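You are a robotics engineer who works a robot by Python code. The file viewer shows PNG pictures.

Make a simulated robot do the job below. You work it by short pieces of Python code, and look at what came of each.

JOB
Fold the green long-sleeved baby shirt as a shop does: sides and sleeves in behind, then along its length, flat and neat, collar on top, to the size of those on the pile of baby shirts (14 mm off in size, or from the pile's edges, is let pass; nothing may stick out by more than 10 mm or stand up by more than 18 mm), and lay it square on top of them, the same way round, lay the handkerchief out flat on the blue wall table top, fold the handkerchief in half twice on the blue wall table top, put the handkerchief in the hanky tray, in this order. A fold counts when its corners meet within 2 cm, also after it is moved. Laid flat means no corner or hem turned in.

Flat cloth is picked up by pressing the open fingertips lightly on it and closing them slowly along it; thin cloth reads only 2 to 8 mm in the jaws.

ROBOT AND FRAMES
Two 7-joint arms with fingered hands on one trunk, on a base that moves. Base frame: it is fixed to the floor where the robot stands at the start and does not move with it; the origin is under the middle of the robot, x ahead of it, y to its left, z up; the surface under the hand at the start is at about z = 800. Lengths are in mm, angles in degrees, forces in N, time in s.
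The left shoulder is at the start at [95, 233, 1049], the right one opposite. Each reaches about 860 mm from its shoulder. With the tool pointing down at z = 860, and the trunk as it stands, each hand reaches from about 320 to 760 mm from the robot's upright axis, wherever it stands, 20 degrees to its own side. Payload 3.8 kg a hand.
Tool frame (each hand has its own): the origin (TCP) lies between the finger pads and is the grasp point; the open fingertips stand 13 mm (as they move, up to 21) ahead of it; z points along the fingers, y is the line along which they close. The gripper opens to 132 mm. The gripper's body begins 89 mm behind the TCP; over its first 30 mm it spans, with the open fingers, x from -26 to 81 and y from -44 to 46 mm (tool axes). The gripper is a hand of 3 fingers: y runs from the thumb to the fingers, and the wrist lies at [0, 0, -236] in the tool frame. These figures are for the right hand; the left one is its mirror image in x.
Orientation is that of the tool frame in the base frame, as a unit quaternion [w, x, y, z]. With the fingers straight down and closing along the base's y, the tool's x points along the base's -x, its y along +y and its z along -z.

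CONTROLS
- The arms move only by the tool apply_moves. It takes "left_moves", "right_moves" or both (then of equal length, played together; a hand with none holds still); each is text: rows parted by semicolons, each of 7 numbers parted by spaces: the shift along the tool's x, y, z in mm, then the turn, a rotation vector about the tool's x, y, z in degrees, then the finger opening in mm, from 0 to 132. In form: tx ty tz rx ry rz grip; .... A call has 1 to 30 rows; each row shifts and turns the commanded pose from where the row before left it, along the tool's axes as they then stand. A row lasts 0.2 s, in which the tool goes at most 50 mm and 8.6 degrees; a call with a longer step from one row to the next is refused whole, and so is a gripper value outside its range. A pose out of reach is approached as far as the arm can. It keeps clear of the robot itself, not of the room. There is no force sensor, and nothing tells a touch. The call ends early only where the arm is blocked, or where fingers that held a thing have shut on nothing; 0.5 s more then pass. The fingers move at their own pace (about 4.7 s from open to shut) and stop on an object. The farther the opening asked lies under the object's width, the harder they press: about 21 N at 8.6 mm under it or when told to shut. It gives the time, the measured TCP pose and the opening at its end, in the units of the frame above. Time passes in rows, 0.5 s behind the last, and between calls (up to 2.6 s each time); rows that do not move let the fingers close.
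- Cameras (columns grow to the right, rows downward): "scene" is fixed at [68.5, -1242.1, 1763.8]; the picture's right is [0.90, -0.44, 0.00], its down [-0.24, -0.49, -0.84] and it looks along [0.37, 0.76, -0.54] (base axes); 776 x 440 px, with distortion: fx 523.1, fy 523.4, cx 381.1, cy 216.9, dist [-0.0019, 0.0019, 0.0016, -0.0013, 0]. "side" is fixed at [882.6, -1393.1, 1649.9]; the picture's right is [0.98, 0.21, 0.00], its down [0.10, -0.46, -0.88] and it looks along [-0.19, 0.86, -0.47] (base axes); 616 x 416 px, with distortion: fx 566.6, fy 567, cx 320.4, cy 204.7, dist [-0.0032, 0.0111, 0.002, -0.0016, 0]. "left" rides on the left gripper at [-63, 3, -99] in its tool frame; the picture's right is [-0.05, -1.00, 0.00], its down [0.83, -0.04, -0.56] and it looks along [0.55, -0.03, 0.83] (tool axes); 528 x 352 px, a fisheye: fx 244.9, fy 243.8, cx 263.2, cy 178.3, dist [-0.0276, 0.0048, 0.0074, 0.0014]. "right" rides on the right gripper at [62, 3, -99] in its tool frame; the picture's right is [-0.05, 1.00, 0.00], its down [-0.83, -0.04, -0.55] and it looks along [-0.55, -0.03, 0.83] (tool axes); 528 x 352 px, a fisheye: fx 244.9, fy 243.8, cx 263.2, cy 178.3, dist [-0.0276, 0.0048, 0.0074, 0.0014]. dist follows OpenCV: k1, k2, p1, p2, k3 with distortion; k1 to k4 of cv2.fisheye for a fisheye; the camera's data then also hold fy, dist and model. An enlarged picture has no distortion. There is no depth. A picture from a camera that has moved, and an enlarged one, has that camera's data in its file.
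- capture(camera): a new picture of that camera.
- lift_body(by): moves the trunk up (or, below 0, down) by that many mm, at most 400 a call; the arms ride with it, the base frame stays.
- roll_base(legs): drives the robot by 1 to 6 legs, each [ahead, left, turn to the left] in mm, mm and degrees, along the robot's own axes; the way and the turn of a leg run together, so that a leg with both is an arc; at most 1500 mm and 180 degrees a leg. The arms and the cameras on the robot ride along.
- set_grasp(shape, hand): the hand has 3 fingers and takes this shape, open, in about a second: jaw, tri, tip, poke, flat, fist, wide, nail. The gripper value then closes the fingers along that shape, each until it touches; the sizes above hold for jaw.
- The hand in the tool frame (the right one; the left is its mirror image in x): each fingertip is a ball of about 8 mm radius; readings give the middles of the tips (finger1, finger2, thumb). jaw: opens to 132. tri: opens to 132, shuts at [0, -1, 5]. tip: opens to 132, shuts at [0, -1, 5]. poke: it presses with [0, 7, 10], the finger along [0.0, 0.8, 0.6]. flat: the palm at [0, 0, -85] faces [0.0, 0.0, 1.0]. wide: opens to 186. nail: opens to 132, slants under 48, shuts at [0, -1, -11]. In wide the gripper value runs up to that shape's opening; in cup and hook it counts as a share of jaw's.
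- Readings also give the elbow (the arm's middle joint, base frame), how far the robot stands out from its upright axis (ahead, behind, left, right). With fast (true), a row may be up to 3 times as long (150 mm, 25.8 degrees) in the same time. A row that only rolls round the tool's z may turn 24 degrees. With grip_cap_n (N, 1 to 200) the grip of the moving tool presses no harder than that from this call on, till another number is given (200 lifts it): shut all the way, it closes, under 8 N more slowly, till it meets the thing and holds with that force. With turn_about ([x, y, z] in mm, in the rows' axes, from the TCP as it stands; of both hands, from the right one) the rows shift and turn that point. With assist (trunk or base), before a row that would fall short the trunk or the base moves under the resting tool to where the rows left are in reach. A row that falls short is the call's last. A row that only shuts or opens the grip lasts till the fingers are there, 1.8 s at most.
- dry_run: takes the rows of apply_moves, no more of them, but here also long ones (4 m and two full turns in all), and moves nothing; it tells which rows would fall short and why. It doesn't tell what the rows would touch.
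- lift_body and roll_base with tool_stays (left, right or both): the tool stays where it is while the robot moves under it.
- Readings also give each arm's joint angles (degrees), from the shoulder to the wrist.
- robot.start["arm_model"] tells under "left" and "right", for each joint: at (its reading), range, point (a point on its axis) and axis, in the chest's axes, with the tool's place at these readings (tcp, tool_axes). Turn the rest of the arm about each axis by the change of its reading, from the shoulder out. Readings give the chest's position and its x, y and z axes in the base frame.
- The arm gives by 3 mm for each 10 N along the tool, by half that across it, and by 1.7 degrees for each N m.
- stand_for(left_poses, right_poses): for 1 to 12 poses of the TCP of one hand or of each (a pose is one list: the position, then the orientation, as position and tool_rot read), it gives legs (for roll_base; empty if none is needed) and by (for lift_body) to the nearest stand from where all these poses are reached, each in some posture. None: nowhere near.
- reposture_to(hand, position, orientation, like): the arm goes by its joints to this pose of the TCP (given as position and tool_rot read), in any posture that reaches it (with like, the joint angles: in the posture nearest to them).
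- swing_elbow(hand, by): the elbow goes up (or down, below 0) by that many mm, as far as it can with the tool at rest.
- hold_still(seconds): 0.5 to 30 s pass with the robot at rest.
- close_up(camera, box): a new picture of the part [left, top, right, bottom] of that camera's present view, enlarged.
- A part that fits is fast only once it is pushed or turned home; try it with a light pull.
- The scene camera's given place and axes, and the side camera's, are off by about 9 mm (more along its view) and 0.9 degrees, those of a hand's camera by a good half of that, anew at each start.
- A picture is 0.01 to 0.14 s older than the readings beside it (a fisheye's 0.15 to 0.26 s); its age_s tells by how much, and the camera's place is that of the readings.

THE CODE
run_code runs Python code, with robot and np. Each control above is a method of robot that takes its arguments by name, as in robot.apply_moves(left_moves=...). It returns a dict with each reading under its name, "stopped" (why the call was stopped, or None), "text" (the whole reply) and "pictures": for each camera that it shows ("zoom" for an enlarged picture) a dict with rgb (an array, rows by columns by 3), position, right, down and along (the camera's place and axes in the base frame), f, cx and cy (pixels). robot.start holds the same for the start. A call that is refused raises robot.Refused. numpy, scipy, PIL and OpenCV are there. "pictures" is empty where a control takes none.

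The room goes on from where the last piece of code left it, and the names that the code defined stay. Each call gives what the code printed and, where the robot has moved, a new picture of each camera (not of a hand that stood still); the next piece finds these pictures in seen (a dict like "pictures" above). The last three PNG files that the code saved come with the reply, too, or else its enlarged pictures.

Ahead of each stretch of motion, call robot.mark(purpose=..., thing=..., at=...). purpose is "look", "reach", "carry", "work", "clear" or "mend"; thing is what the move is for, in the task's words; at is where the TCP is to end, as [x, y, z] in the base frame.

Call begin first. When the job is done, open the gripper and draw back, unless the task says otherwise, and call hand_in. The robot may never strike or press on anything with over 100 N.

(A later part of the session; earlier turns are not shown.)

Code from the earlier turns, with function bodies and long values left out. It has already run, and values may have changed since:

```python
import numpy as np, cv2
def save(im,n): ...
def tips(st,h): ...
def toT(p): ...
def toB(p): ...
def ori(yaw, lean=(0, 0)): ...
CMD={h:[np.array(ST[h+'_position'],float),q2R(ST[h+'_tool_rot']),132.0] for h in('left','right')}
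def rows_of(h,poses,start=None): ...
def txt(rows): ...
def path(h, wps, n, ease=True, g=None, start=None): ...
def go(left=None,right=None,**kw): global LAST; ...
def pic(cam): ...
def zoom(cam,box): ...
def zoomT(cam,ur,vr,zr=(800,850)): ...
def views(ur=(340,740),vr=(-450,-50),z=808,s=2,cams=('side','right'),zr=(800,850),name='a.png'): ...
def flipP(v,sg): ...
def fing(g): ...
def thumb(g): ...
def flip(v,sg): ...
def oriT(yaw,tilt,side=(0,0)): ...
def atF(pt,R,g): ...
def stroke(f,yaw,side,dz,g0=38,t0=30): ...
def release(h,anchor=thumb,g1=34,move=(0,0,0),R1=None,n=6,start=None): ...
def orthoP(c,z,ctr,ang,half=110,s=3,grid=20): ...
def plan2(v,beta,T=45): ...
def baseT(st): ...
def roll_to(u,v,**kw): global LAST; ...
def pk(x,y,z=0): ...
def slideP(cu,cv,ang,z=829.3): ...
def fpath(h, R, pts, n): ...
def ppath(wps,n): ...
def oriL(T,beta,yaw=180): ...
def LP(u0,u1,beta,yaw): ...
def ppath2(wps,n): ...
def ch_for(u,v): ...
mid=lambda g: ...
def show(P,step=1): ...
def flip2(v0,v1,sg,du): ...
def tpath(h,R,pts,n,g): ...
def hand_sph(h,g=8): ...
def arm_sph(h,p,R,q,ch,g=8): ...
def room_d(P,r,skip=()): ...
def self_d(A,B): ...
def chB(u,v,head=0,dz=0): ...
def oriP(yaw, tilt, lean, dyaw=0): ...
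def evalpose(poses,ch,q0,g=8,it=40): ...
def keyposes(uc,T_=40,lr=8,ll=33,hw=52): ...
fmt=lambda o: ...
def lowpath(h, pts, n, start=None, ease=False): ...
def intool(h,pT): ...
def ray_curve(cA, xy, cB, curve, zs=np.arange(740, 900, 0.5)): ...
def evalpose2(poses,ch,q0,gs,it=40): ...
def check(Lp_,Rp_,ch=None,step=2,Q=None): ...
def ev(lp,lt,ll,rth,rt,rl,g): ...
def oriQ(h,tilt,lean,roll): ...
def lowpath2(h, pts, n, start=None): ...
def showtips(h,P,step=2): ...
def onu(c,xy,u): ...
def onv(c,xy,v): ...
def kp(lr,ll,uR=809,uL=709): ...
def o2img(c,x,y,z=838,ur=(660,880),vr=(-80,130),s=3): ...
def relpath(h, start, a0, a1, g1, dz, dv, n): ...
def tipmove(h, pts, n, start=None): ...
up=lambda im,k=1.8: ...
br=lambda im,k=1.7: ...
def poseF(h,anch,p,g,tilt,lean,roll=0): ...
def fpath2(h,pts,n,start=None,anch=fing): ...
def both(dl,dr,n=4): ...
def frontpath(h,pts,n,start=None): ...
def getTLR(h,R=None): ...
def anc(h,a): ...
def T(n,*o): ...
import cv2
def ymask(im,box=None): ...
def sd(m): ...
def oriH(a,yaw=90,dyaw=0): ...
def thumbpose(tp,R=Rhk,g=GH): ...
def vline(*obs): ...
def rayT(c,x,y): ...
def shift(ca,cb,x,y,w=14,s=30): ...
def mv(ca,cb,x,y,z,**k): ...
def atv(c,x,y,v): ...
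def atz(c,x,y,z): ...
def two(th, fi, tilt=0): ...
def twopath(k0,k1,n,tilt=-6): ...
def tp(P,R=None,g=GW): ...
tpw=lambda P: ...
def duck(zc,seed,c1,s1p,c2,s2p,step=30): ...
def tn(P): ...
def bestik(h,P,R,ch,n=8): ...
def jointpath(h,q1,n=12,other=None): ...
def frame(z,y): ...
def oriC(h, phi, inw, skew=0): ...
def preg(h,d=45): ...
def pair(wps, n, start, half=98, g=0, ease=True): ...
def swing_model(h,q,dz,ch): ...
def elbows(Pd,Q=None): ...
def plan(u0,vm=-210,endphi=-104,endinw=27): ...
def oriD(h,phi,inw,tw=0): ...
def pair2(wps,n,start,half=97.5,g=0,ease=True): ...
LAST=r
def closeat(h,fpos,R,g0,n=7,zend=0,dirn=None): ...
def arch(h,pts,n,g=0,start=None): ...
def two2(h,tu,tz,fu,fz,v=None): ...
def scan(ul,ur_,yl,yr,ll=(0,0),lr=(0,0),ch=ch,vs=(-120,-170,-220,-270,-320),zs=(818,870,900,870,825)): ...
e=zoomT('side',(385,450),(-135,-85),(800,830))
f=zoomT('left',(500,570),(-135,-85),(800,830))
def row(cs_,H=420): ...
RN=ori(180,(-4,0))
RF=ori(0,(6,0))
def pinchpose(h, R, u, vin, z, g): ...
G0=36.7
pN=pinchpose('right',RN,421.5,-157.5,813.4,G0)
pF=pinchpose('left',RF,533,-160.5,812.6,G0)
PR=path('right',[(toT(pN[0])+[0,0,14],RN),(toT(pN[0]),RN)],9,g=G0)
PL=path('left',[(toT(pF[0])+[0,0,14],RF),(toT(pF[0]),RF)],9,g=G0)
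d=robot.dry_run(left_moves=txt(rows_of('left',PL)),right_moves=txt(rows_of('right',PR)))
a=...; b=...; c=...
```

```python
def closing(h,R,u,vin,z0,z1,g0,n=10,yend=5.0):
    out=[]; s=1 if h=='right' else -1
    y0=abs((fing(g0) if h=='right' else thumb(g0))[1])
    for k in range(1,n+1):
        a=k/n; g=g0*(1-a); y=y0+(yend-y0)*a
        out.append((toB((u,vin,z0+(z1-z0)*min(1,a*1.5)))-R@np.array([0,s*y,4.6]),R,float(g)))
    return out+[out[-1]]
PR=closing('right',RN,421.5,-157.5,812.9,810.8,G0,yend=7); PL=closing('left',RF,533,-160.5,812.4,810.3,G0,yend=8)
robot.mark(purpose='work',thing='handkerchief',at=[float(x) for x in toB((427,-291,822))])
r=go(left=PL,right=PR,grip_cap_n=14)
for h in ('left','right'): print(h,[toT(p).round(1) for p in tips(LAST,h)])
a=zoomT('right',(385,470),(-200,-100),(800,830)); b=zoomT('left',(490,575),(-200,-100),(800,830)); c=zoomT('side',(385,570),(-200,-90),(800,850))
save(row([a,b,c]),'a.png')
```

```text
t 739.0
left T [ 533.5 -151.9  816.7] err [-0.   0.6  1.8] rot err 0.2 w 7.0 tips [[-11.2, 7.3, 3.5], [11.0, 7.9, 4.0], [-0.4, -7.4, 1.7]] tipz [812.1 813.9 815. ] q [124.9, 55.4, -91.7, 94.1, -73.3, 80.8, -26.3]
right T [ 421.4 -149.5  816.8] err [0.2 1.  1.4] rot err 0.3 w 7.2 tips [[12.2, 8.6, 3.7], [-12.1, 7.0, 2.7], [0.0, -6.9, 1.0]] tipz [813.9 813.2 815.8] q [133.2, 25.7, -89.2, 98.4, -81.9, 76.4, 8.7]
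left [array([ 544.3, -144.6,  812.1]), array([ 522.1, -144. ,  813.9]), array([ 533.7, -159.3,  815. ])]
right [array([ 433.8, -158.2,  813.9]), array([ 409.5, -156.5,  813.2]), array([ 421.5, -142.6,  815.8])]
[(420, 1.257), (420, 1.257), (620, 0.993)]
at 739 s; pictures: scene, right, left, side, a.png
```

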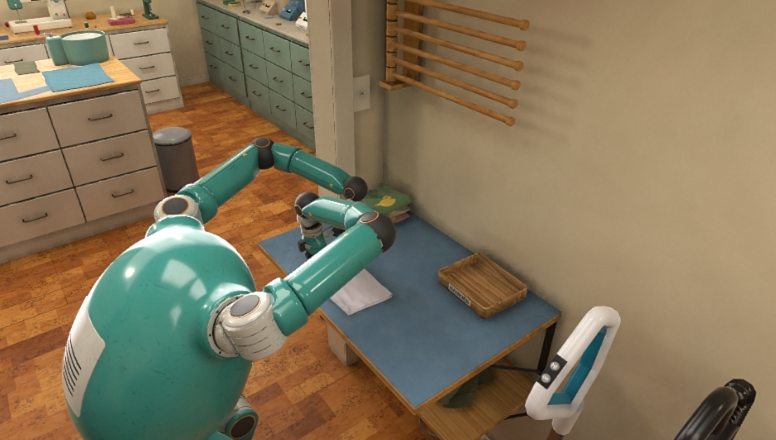

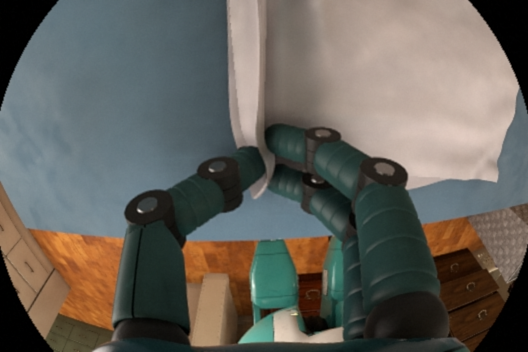

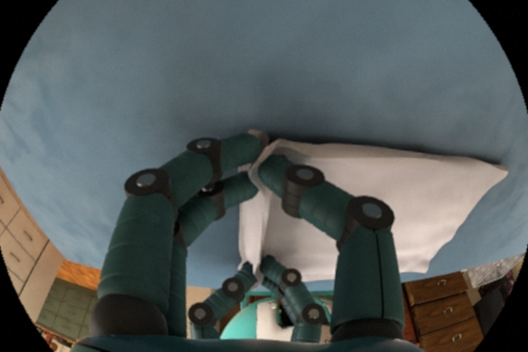

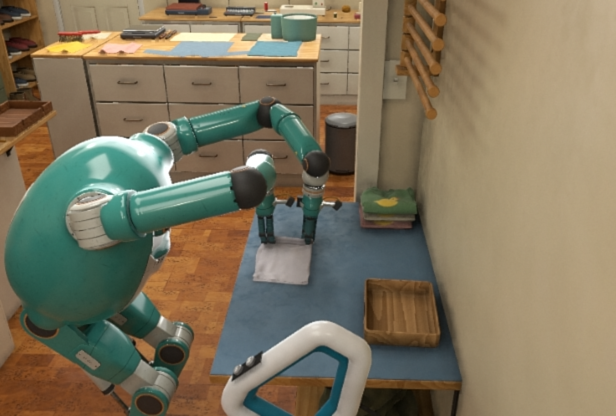

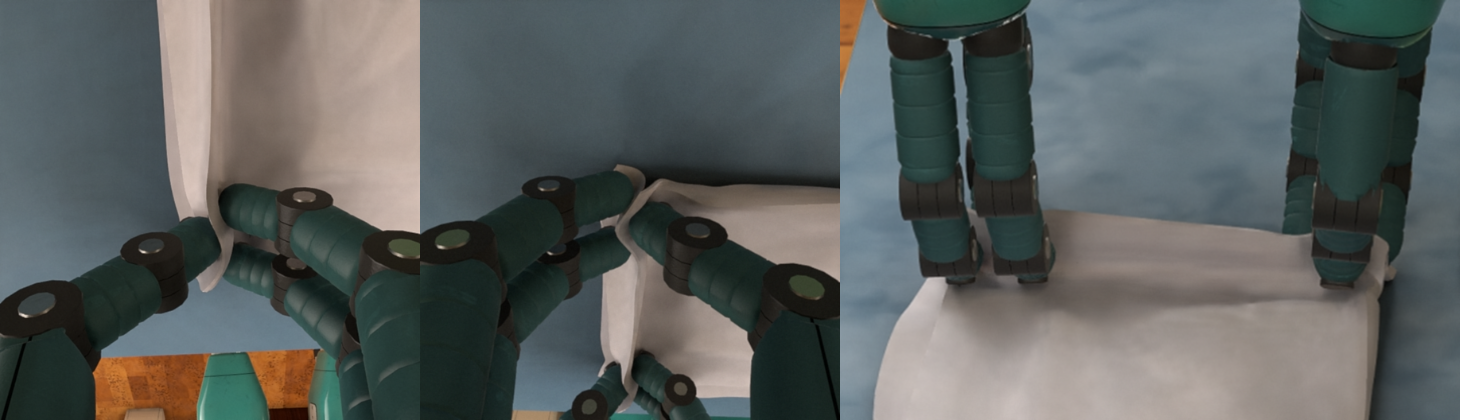

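```python
pn=toT(CMD['right'][0]); pf=toT(CMD['left'][0]); print(pn,pf)
PR=path('right',[(pn+[0,-8,14],RN),((421.5,-185,852),RN)],7,g=0)
PL=path('left',[(pf+[0,-8,14],RF),((533.5,-187,852),RF)],7,g=0)
r=go(left=PL,right=PR,grip_cap_n=14)
a=zoomT('scene',(385,570),(-350,-120),(800,870)); c=zoomT('side',(385,570),(-350,-120),(800,870))
save(row([a,c]),'b.png')
cs=views((370,600),(-380,-100),z=806,s=2,cams=('side','right','left'))
```

```text
[ 421.2 -150.5  815.4] [ 533.5 -152.5  814.9]
t 740.9
left T [ 533.9 -186.7  852.1] err [0.4 0.3 0.1] rot err 0.2 w 3.8 tips [[-12.2, 6.9, 4.3], [12.4, 7.0, 3.5], [-0.4, -7.4, 1.7]] tipz [846.6 849.9 850.4] q [129.5, 51.1, -91.0, 90.3, -69.5, 83.8, -24.7]
right T [ 422.4 -184.5  852.1] err [0.9 0.5 0.1] rot err 0.1 w 4.3 tips [[12.2, 8.6, 3.7], [-13.0, 8.2, 3.7], [-0.1, -6.6, 1.8]] tipz [849.3 847.5 850.3] q [136.1, 33.2, -87.9, 104.3, -78.4, 78.0, 7.5]
[(735, 1.055), (620, 0.993)]
at 741 s; pictures: scene, right, left, side, b.png, a.png
```

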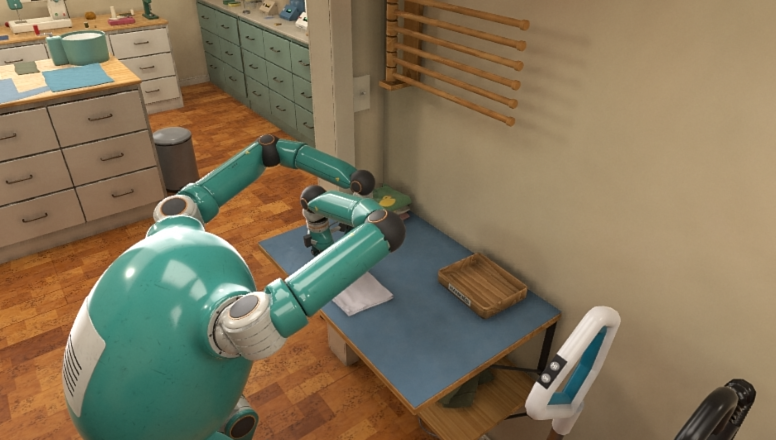

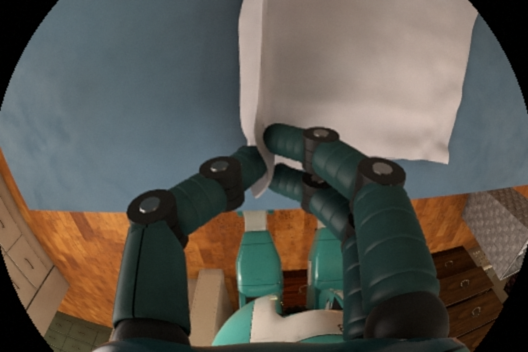

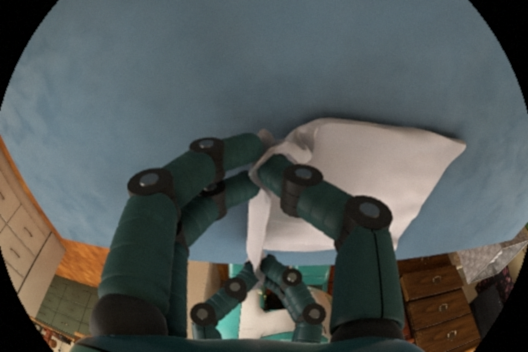

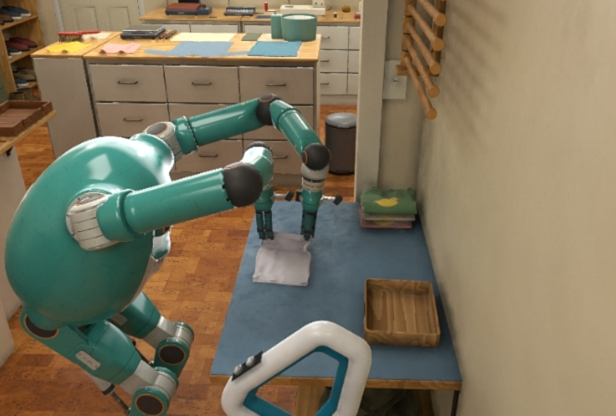

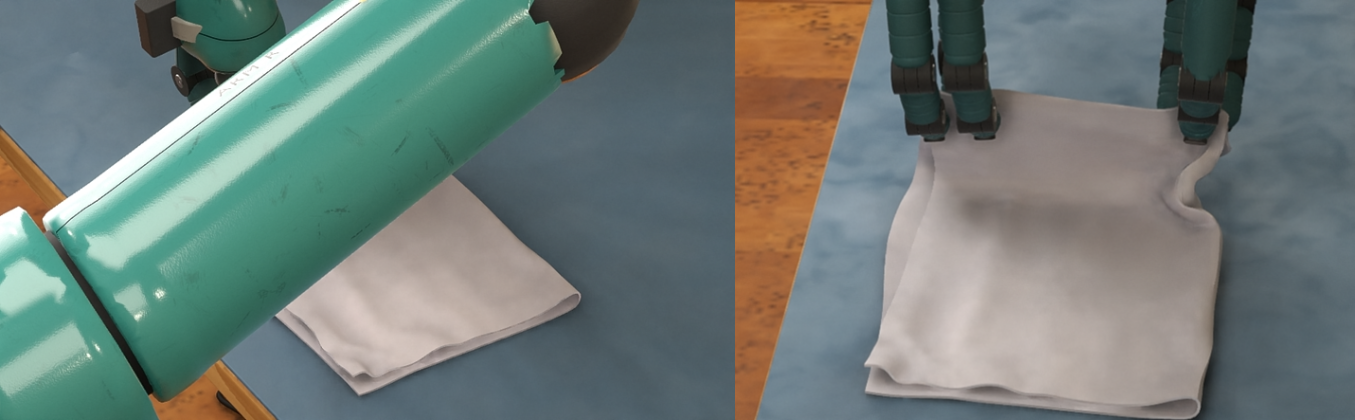

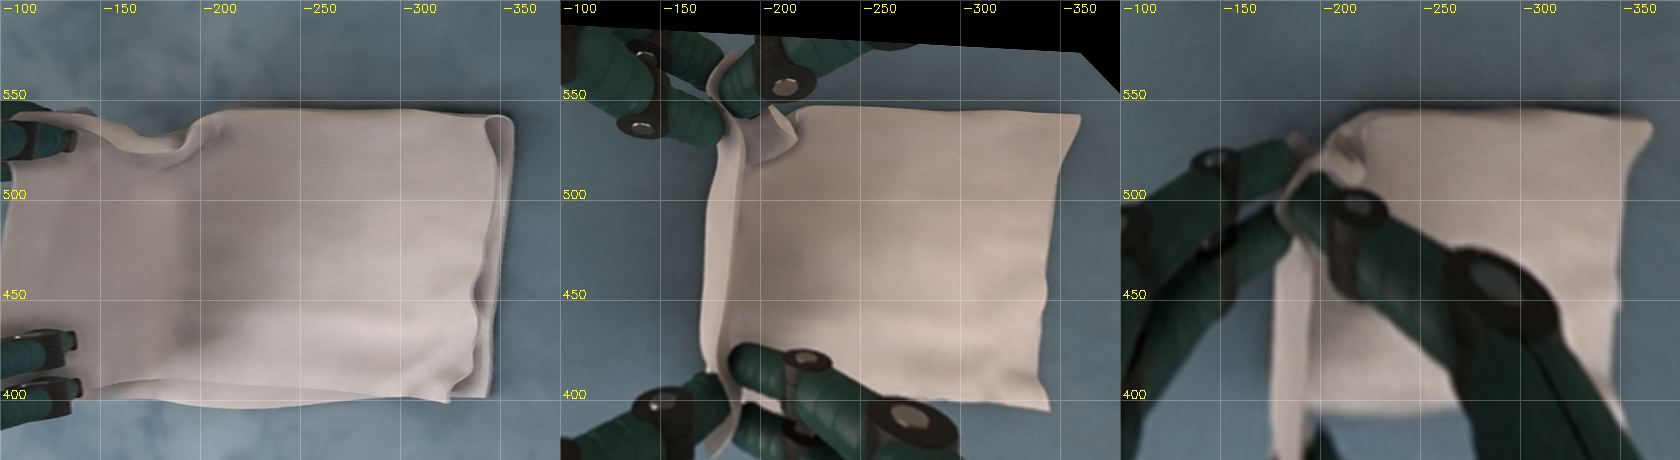

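```python
print(atz(c,(866-735)*0.993,392*0.993,804), atz(c,(1198-735)*0.993,415*0.993,805))
PR=path('right',[((421,-208,872),RN),((420.5,-226,877),RN),((420,-262,856),RN)],12,g=0)
PL=path('left',[((533,-212,872),RF),((532,-232,877),RF),((531,-270,856),RF)],12,g=0)
Q=check(PL,PR,step=4)
r=go(left=PL,right=PR,grip_cap_n=14)
a=zoomT('scene',(385,570),(-360,-170),(800,870)); c=zoomT('side',(385,570),(-360,-170),(800,870))
save(row([a,c]),'b.png')
cs=views((370,600),(-400,-140),z=806,s=2,cams=('side','right','left'))
```

```text
[ 401.8 -340.9  804. ] [ 542.4 -352.7  805. ]
3 {'left': (0.0, 30, 'table', 54), 'right': (0.0, 34, 'table', 54), 'self': 14} [131, 48, -90, 88, -68, 85, -24] [136, 37, -86, 107, -77, 80, 7]
7 {'left': (0.0, 29, 'table', 58), 'right': (0.0, 31, 'table', 58), 'self': 13} [133, 42, -90, 83, -67, 86, -22] [135, 44, -85, 113, -78, 81, 6]
11 {'left': (0.0, 31, 'table', 40), 'right': (0.0, 27, 'table', 40), 'self': 13} [132, 38, -90, 80, -68, 84, -21] [132, 47, -86, 117, -80, 80, 6]
t 743.7
left T [ 531.1 -269.3  855.5] err [ 0.1  0.7 -0.5] rot err 0.3 w 3.8 tips [[-12.2, 6.9, 4.3], [12.4, 7.0, 3.5], [-0.4, -7.4, 1.7]] tipz [850.  853.3 853.8] q [131.0, 37.9, -89.3, 80.2, -68.7, 85.0, -21.1]
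right T [ 420.5 -261.6  855.8] err [ 0.5  0.4 -0.2] rot err 0.2 w 4.3 tips [[12.2, 8.6, 3.7], [-13.0, 8.2, 3.7], [-0.1, -6.6, 1.8]] tipz [853.  851.2 854. ] q [133.9, 46.8, -87.4, 116.6, -79.7, 78.4, 6.3]
[(735, 1.055), (620, 0.993)]
at 744 s; pictures: scene, right, left, side, b.png, a.png
```

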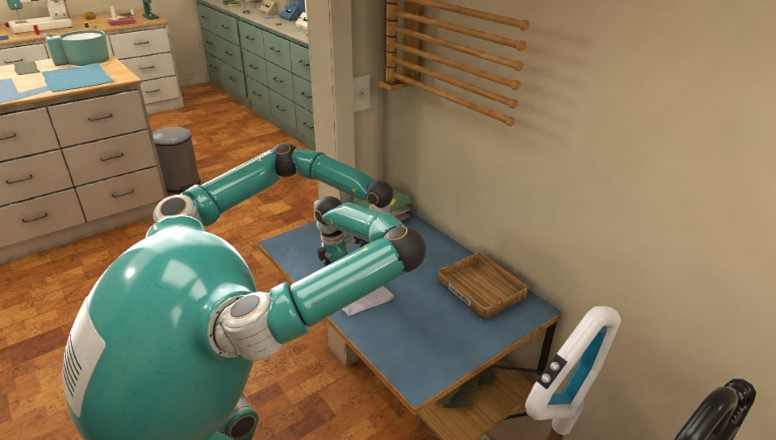

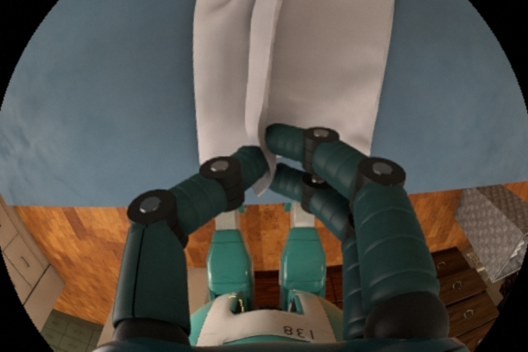

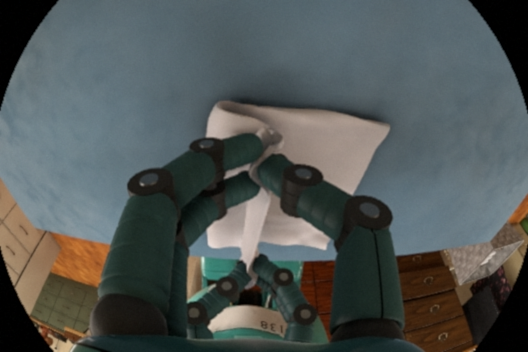

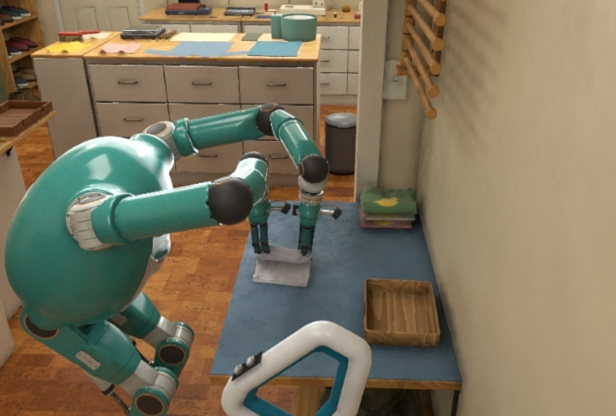

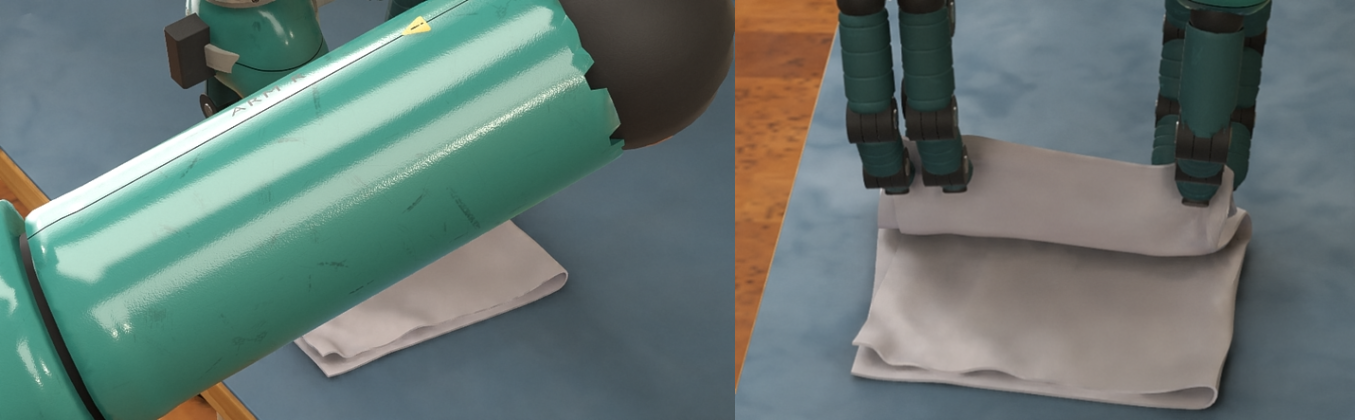

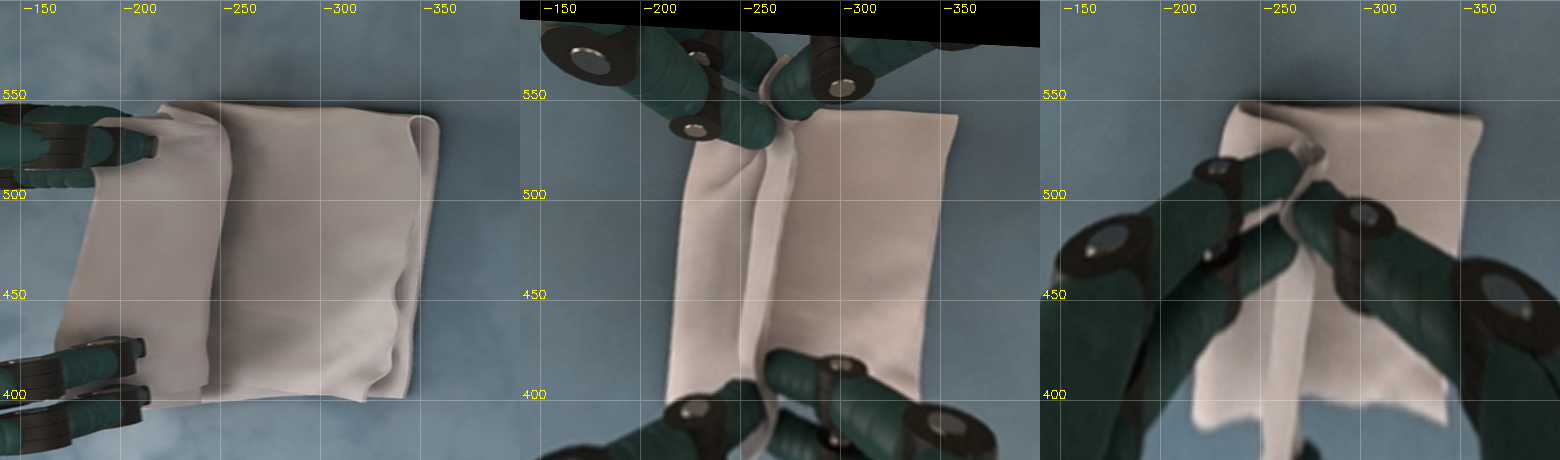

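```python
print(atz(c,(852-735)*0.993,376*0.993,804), atz(c,(1211-735)*0.993,406*0.993,805))
T('near low',(c,(852-735)*0.993,376*0.993),(a,329*1.055,376*1.055))
T('near up',(c,(852-735)*0.993,343*0.993),(a,322*1.055,354*1.055))
T('far',(c,(1216-735)*0.993,396*0.993),(a,568*1.055,275*1.055))
cl=pic('left'); cr=pic('right')
print('left cam far corner',atz(cl,389,127,810))
e=zoom('left',[190,90,400,270]); f=zoom('right',[170,0,410,210]); save(row([e,f],600),'b.png')
```

```text
[ 401.7 -340.9  804. ] [ 540.8 -355.9  805. ]
near low [ 401.7 -339.2  803.5] [0.6 0.6]
near up [ 401.4 -333.8  814.9] [0.4 0.4]
far [ 542.7 -354.6  809.1] [0.3 0.3]
left cam far corner [ 541.4 -357.9  810. ]
[(600, 0.88), (600, 0.88)]
at 744 s; pictures: b.png
```

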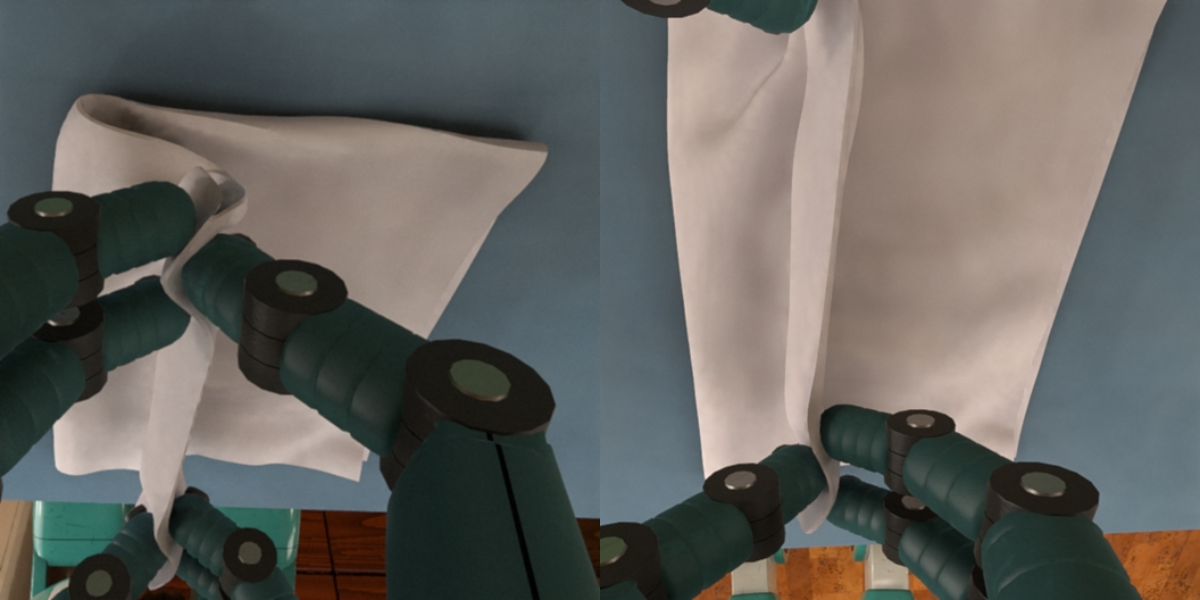

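```python
for nm,x,y,v in (('crest near',985,137,-263),('crest mid',1070,155,-266),('crest far',1160,166,-269),('crest far end',1228,168,-271),('bend near',900,233,-262),('bend far',1190,256,-270)):
    print(nm,atv(c,(x-735)*0.993,y*0.993,v))
g1=zoomT('side',(500,570),(-300,-220),(805,870)); g2=zoomT('side',(385,455),(-300,-220),(805,870)); g3=zoom('left',[225,105,305,185]); g4=zoom('right',[220,110,320,210])
save(row([g2,g1]),'a.png'); save(row([g3,g4],600),'b.png')
```

```text
crest near [ 446.6 -263.   864.9]
crest mid [ 480.4 -266.   859.3]
crest far [ 516.2 -269.   857.1]
crest far end [ 543.2 -271.   858.2]
bend near [ 410.8 -262.   818. ]
bend far [ 527.9 -270.   815.7]
[(620, 0.993), (620, 0.993)]
[(600, 0.88), (600, 0.88)]
at 744 s; pictures: a.png, b.png
```

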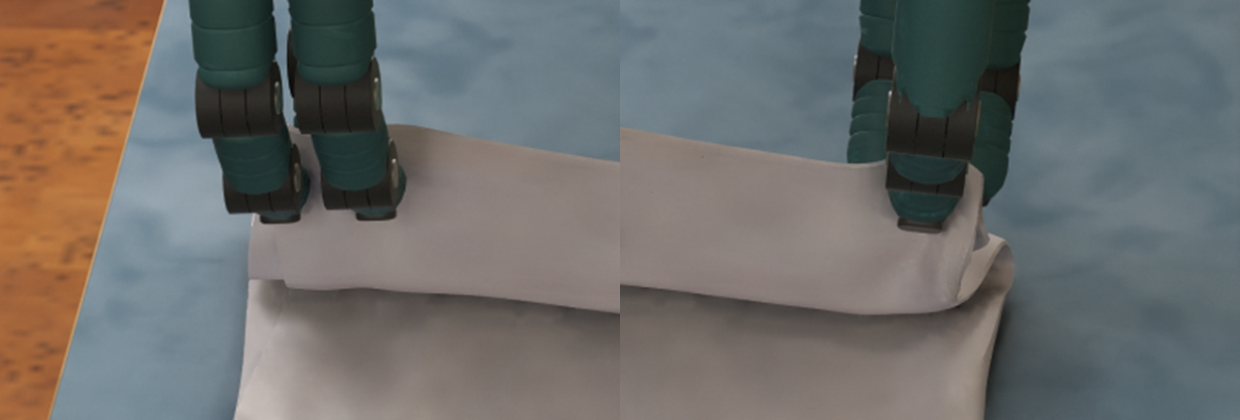

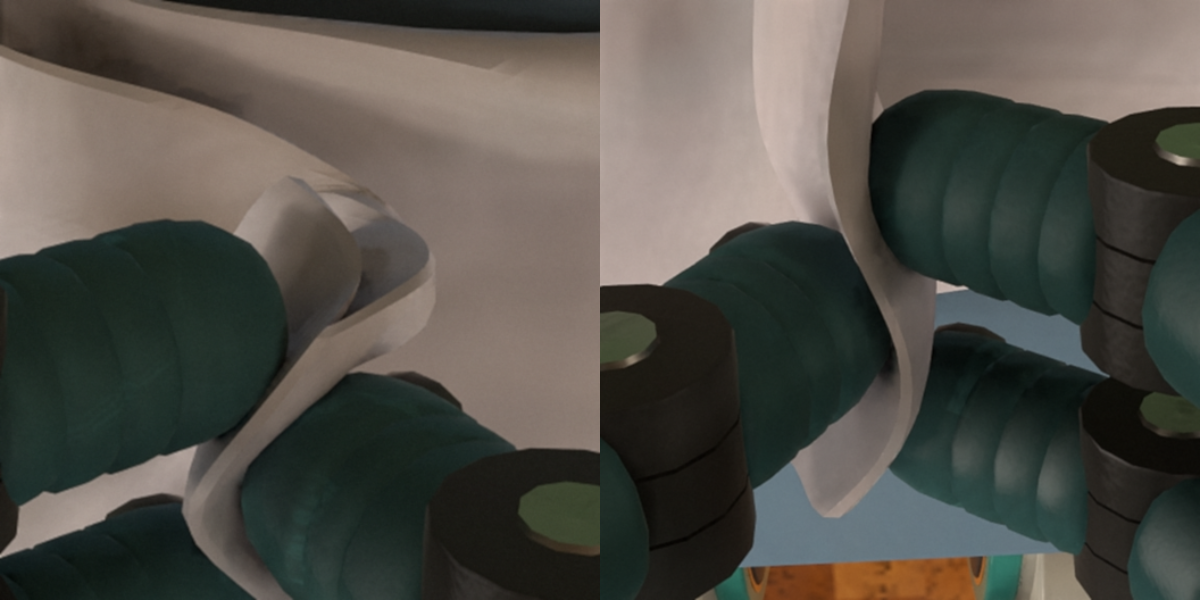

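```python
RN2=ori(173.5,(-4,0)); RF2=ori(-6.5,(6,0))
PR=path('right',[((422,-280,841),ori(176,(-4,0))),((424.5,-292.5,826),RN2)],9,g=0)
PL=path('left',[((532,-301,841),ori(-4,(6,0))),((532.5,-322,826),RF2)],9,g=0)
Q=check(PL,PR,step=3)
d=robot.dry_run(left_moves=txt(rows_of('left',PL)),right_moves=txt(rows_of('right',PR))); print(d['text'][:60])
if 'every row' in d['text']:
    r=go(left=PL,right=PR,grip_cap_n=14)
    a=zoomT('scene',(385,570),(-370,-210),(800,850)); c=zoomT('side',(385,570),(-370,-210),(800,850))
    save(row([a,c]),'b.png')
    cs=views((370,600),(-400,-170),z=808,s=2,cams=('side','right','left'))
```

```text
2 {'left': (0.0, 30, 'table', 33), 'right': (0.0, 26, 'table', 33), 'self': 13} [131, 35, -90, 78, -69, 85, -23] [132, 48, -87, 118, -81, 79, 8]
5 {'left': (0.0, 31, 'table', 20), 'right': (0.0, 25, 'table', 20), 'self': 13} [130, 31, -90, 74, -69, 84, -26] [130, 50, -87, 119, -83, 78, 10]
8 {'left': (0.0, 32, 'table', 10), 'right': (0.0, 24, 'table', 10), 'self': 13} [130, 28, -90, 71, -70, 83, -27] [129, 51, -88, 120, -85, 78, 12]
every row is in reach
left fingertips at the last pose, as n
t 745.8
left T [ 531.9 -321.   825.7] err [-0.6  1.  -0.3] rot err 0.5 w 3.8 tips [[-12.2, 6.9, 4.3], [12.1, 7.8, 4.2], [-0.4, -7.4, 1.7]] tipz [820.  822.8 824. ] q [129.0, 27.8, -89.3, 70.5, -70.3, 84.3, -27.3]
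right T [ 424.8 -292.2  825.5] err [ 0.3  0.3 -0.5] rot err 0.5 w 4.3 tips [[12.2, 8.6, 3.7], [-13.0, 8.2, 3.7], [-0.1, -6.6, 1.8]] tipz [822.5 820.9 823.8] q [131.0, 51.0, -90.9, 119.9, -83.4, 75.3, 11.3]
[(735, 1.055), (620, 0.993)]
at 746 s; pictures: scene, right, left, side, b.png, a.png
```

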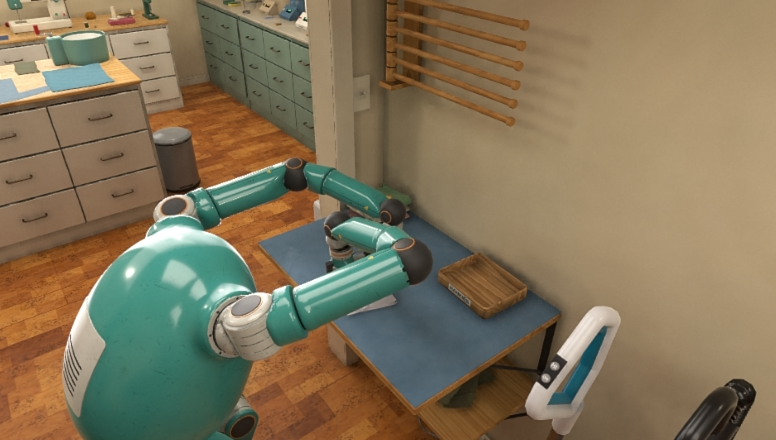

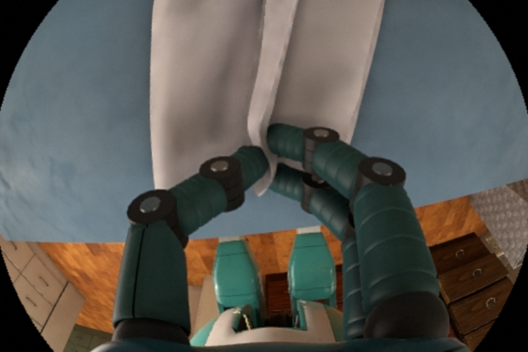

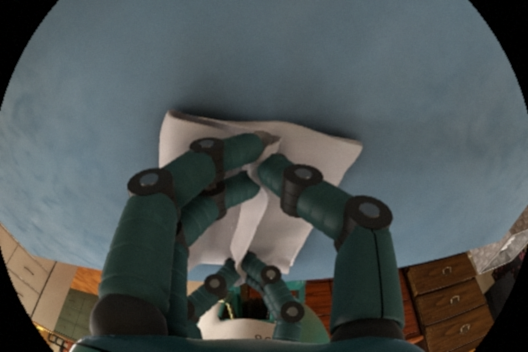

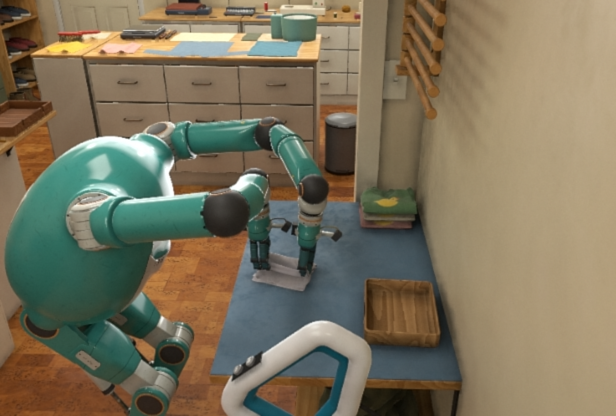

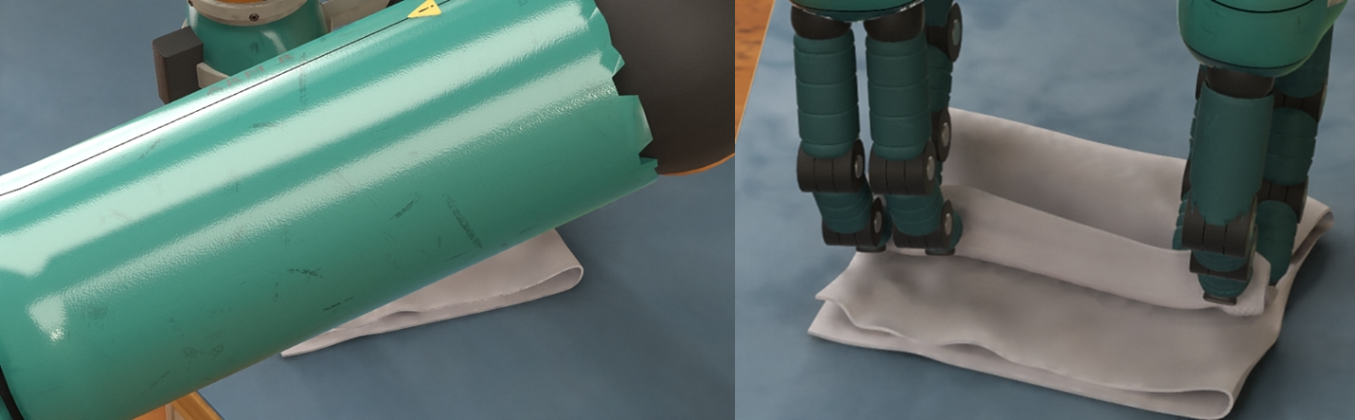

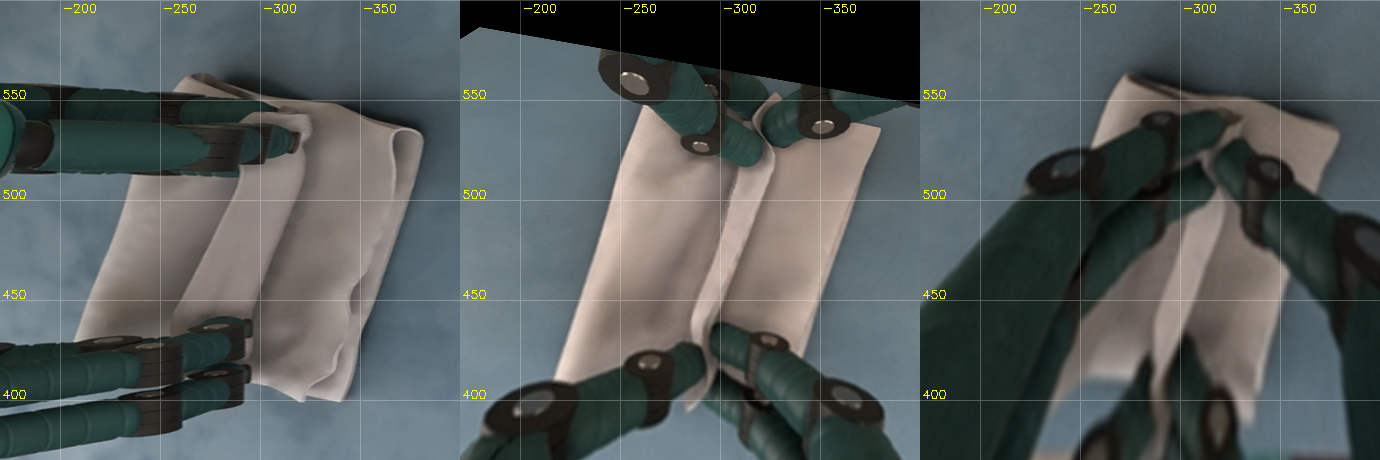

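```python
e=zoom('left',[150,90,375,200]); f=zoomT('side',(510,575),(-385,-260),(800,835)); g=zoom('left',[225,105,305,185])
save(e['rgb'],'a.png'); save(row([f,g],520),'b.png'); print(e['rgb'].shape)
h_=zoom('right',[130,0,400,220]); save(up(h_['rgb'],1.5) if False else h_['rgb'],'c.png')
```

```text
[(768, 0.802), (520, 1.015)]
(528, 528, 3)
at 746 s; pictures: a.png, b.png, c.png
```

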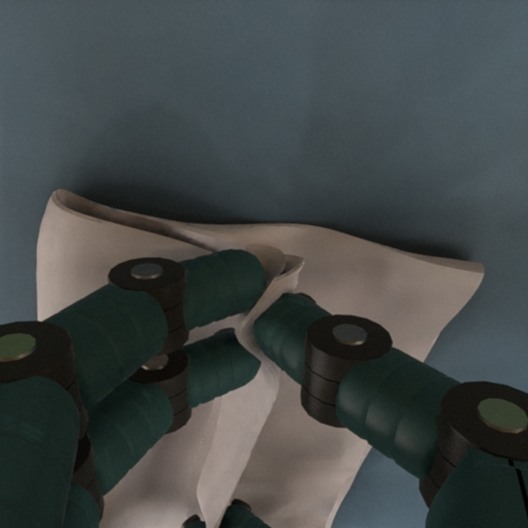

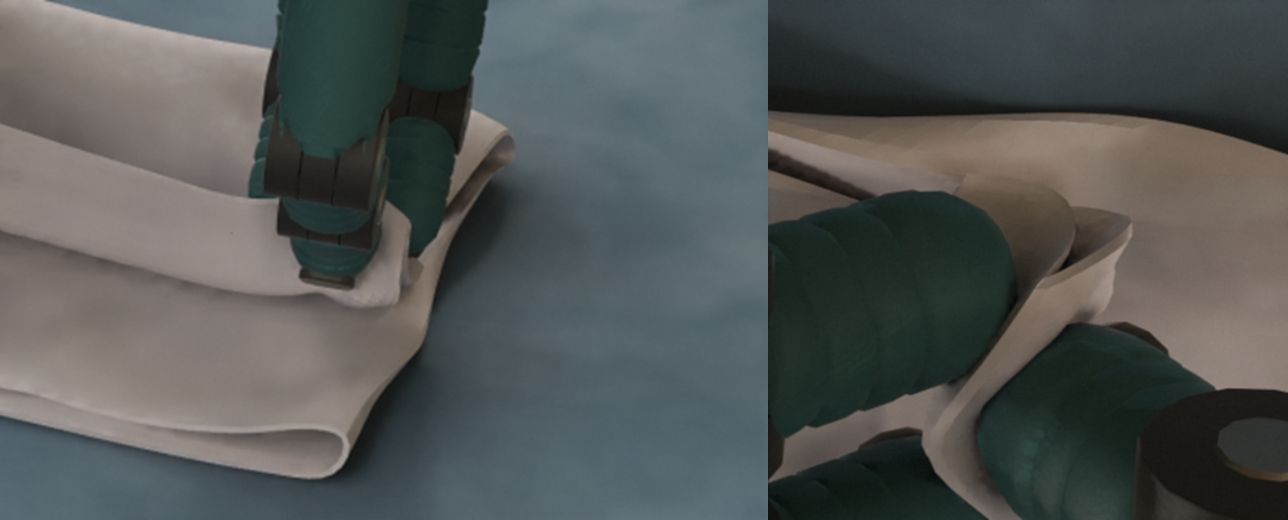

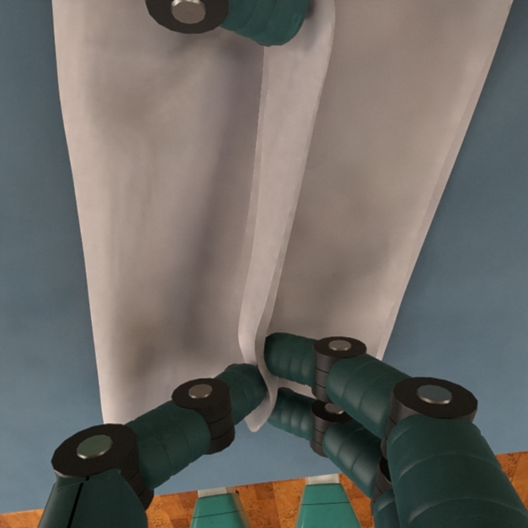

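```python
T('fold far',(e,57,193),(f,512*0.802,140*0.802))
T('bend',(e,305,225),(f,422*0.802,345*0.802))
T('far corner',(e,484,268),(f,347*0.802,447*0.802))
T('top edge near pinch',(g,(1132-768)*1.015,222*1.015),(f,410*0.802,228*0.802))
T('near low',(c,(809-735)*0.993,332*0.993),(a,282*1.055,355*1.055))
print(atz(h_,105,420,815),atz(h_,105,420,825))
```

```text
fold far [ 564.4 -276.3  813.6] [0.9 0.9]
bend [ 548.6 -332.9  804.1] [0.2 0.2]
far corner [ 537.1 -377.6  812. ] [0.7 0.7]
top edge near pinch [ 548.8 -330.6  827.5] [3.4 3.4]
near low [ 398.9 -334.1  803.5] [0.3 0.3]
[ 415.5 -223.3  815. ] [ 420.9 -230.   825. ]
at 746 s; pictures: none, as the robot has not moved
```

```python
pn=toT(CMD['right'][0]); pf=toT(CMD['left'][0])
nrm=np.array([-np.sin(np.radians(17)),-np.cos(np.radians(17)),0]); tng=np.array([np.cos(np.radians(17)),-np.sin(np.radians(17)),0])
RN3=ori(163,(-4*tng[0],-4*tng[1])); RF3=ori(-17,(6*tng[0],6*tng[1]))
A=[(toB(pn+[0,0,0.6*k]),RN2,float(g)) for k,g in enumerate((8,12,16,20,22))]
B=[(toB(pf+[0,0,0.6*k]),RF2,float(g)) for k,g in enumerate((8,12,16,20,22))]
A+=path('right',[(pn+[0,3,24],RN2),(pn-nrm*30+[0,0,40],RN3)],9,g=22,start=A[-1])
B+=path('left',[(pf+[0,3,24],RF2),(pf-nrm*24+[0,0,40],RF3)],9,g=22,start=B[-1])
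Q=check(B,A,step=5)
d=robot.dry_run(left_moves=txt(rows_of('left',B)),right_moves=txt(rows_of('right',A))); print(d['text'][:60])
if 'every row' in d['text']:
    r=go(left=B,right=A,grip_cap_n=14)
    a=zoomT('scene',(385,580),(-390,-210),(800,850)); c=zoomT('side',(385,580),(-390,-210),(800,850))
    save(row([a,c]),'b.png')
    cs=views((370,600),(-400,-170),z=810,s=2,cams=('side','right','left'))
```

```text
4 {'left': (0.0, 31, 'table', 12), 'right': (0.0, 24, 'table', 12), 'self': 13} [129, 28, -89, 71, -70, 84, -27] [130, 51, -89, 120, -84, 77, 11]
9 {'left': (0.0, 28, 'table', 43), 'right': (0.0, 26, 'table', 43), 'self': 13} [132, 30, -89, 71, -68, 87, -32] [133, 50, -86, 118, -80, 80, 15]
13 {'left': (0.0, 27, 'table', 50), 'right': (0.0, 31, 'table', 50), 'self': 13} [133, 31, -90, 71, -68, 88, -39] [134, 46, -86, 113, -78, 82, 20]
every row is in reach
left fingertips at the last pose, as n
t 749.9
left T [ 539.9 -298.6  866. ] err [0.3 0.5 0. ] rot err 0.2 w 21.4 tips [[-12.7, 18.8, 4.8], [11.4, 19.9, 4.9], [-0.4, -20.2, 4.5]] tipz [859.8 862.3 861.5] q [132.0, 31.1, -88.1, 71.0, -68.8, 88.8, -39.3]
right T [ 433.4 -263.9  865.7] err [ 0.2 -0.1 -0.3] rot err 0.3 w 21.4 tips [[11.5, 19.0, 4.8], [-11.7, 19.0, 4.7], [-0.3, -20.5, 3.6]] tipz [861.6 860.1 862.2] q [135.4, 46.7, -88.2, 113.6, -77.7, 79.5, 19.8]
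[(735, 1.055), (620, 0.993)]
at 750 s; pictures: scene, right, left, side, b.png, a.png
```

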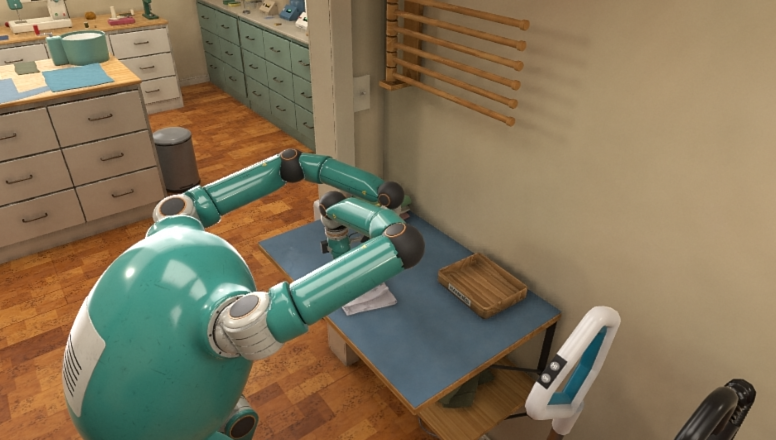

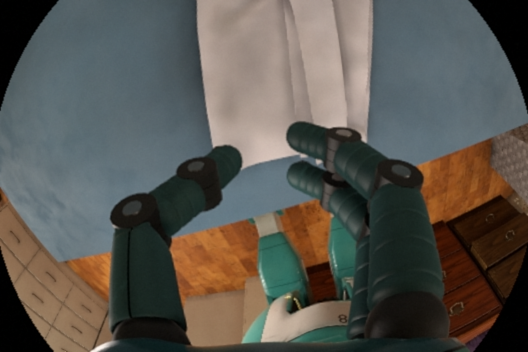

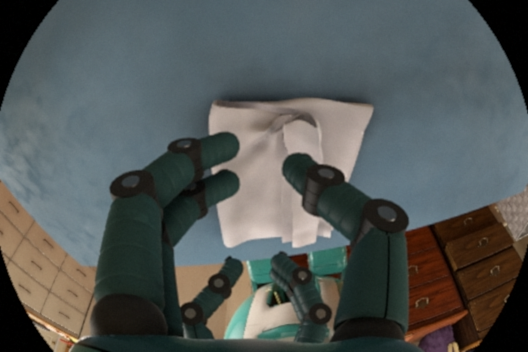

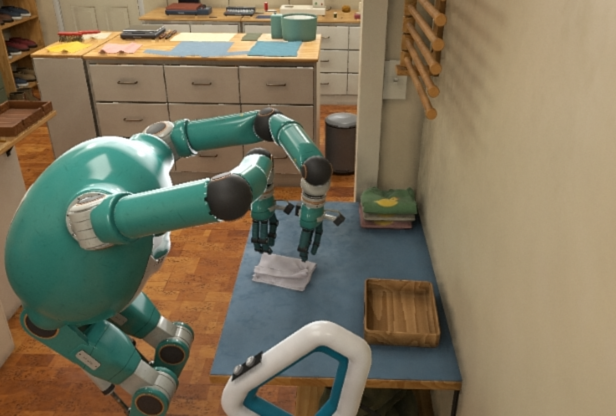

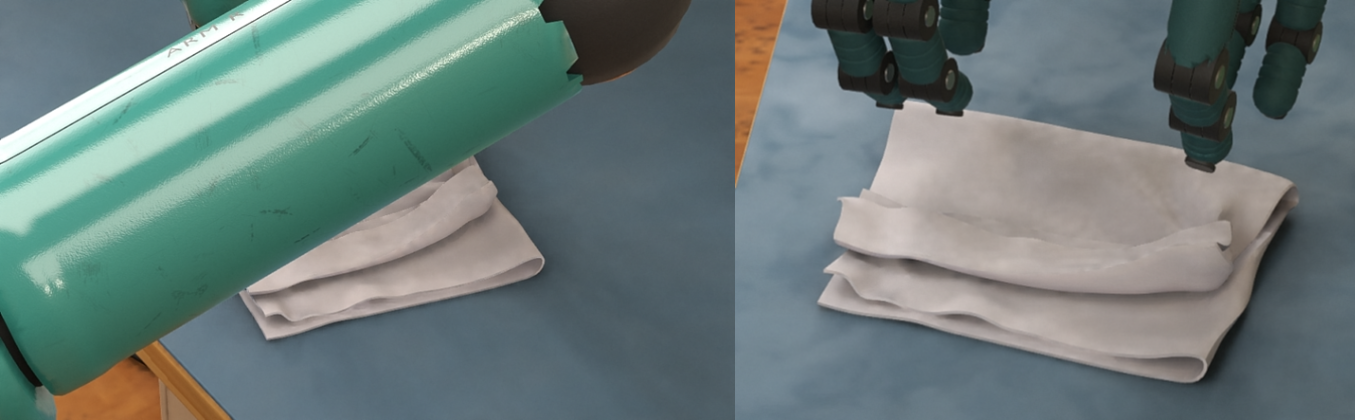

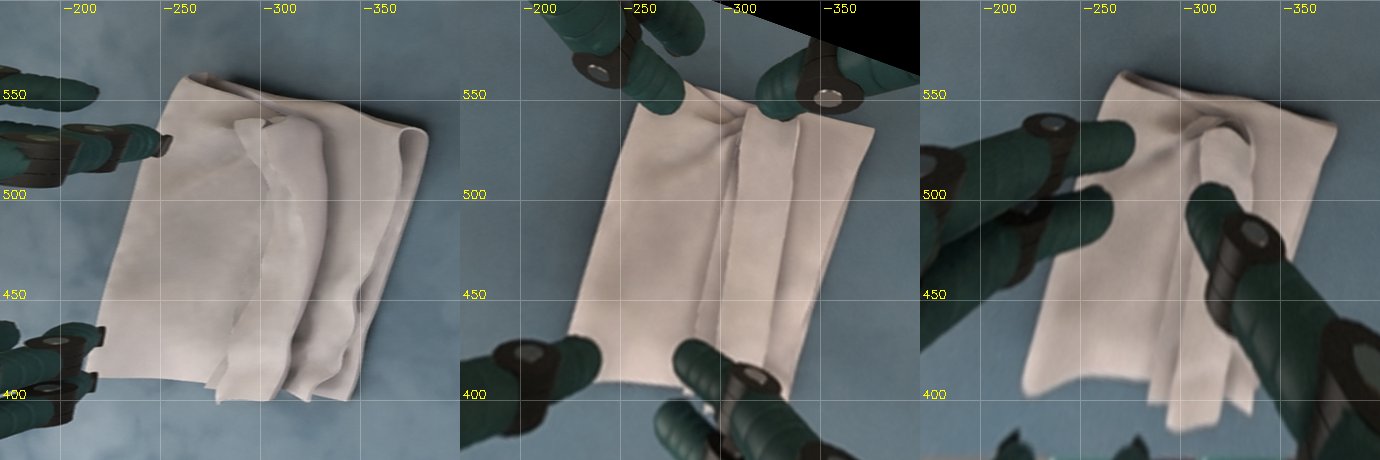

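```python
e=zoom('left',[200,80,385,260]); h_=zoom('right',[190,0,400,200]); f=zoomT('side',(510,575),(-385,-260),(800,835)); f2=zoomT('side',(390,450),(-345,-260),(800,835))
save(row([e,h_],750),'a.png'); save(row([f2,f],520),'b.png')
s1=zoomT('scene',(390,450),(-345,-280),(800,835)); s2=zoomT('scene',(500,570),(-385,-290),(800,835)); save(row([s1,s2],440),'c.png')
```

```text
[(750, 0.704), (750, 0.704)]
[(768, 0.802), (768, 0.802)]
[(770, 1.007), (770, 1.007)]
at 750 s; pictures: a.png, b.png, c.png
```

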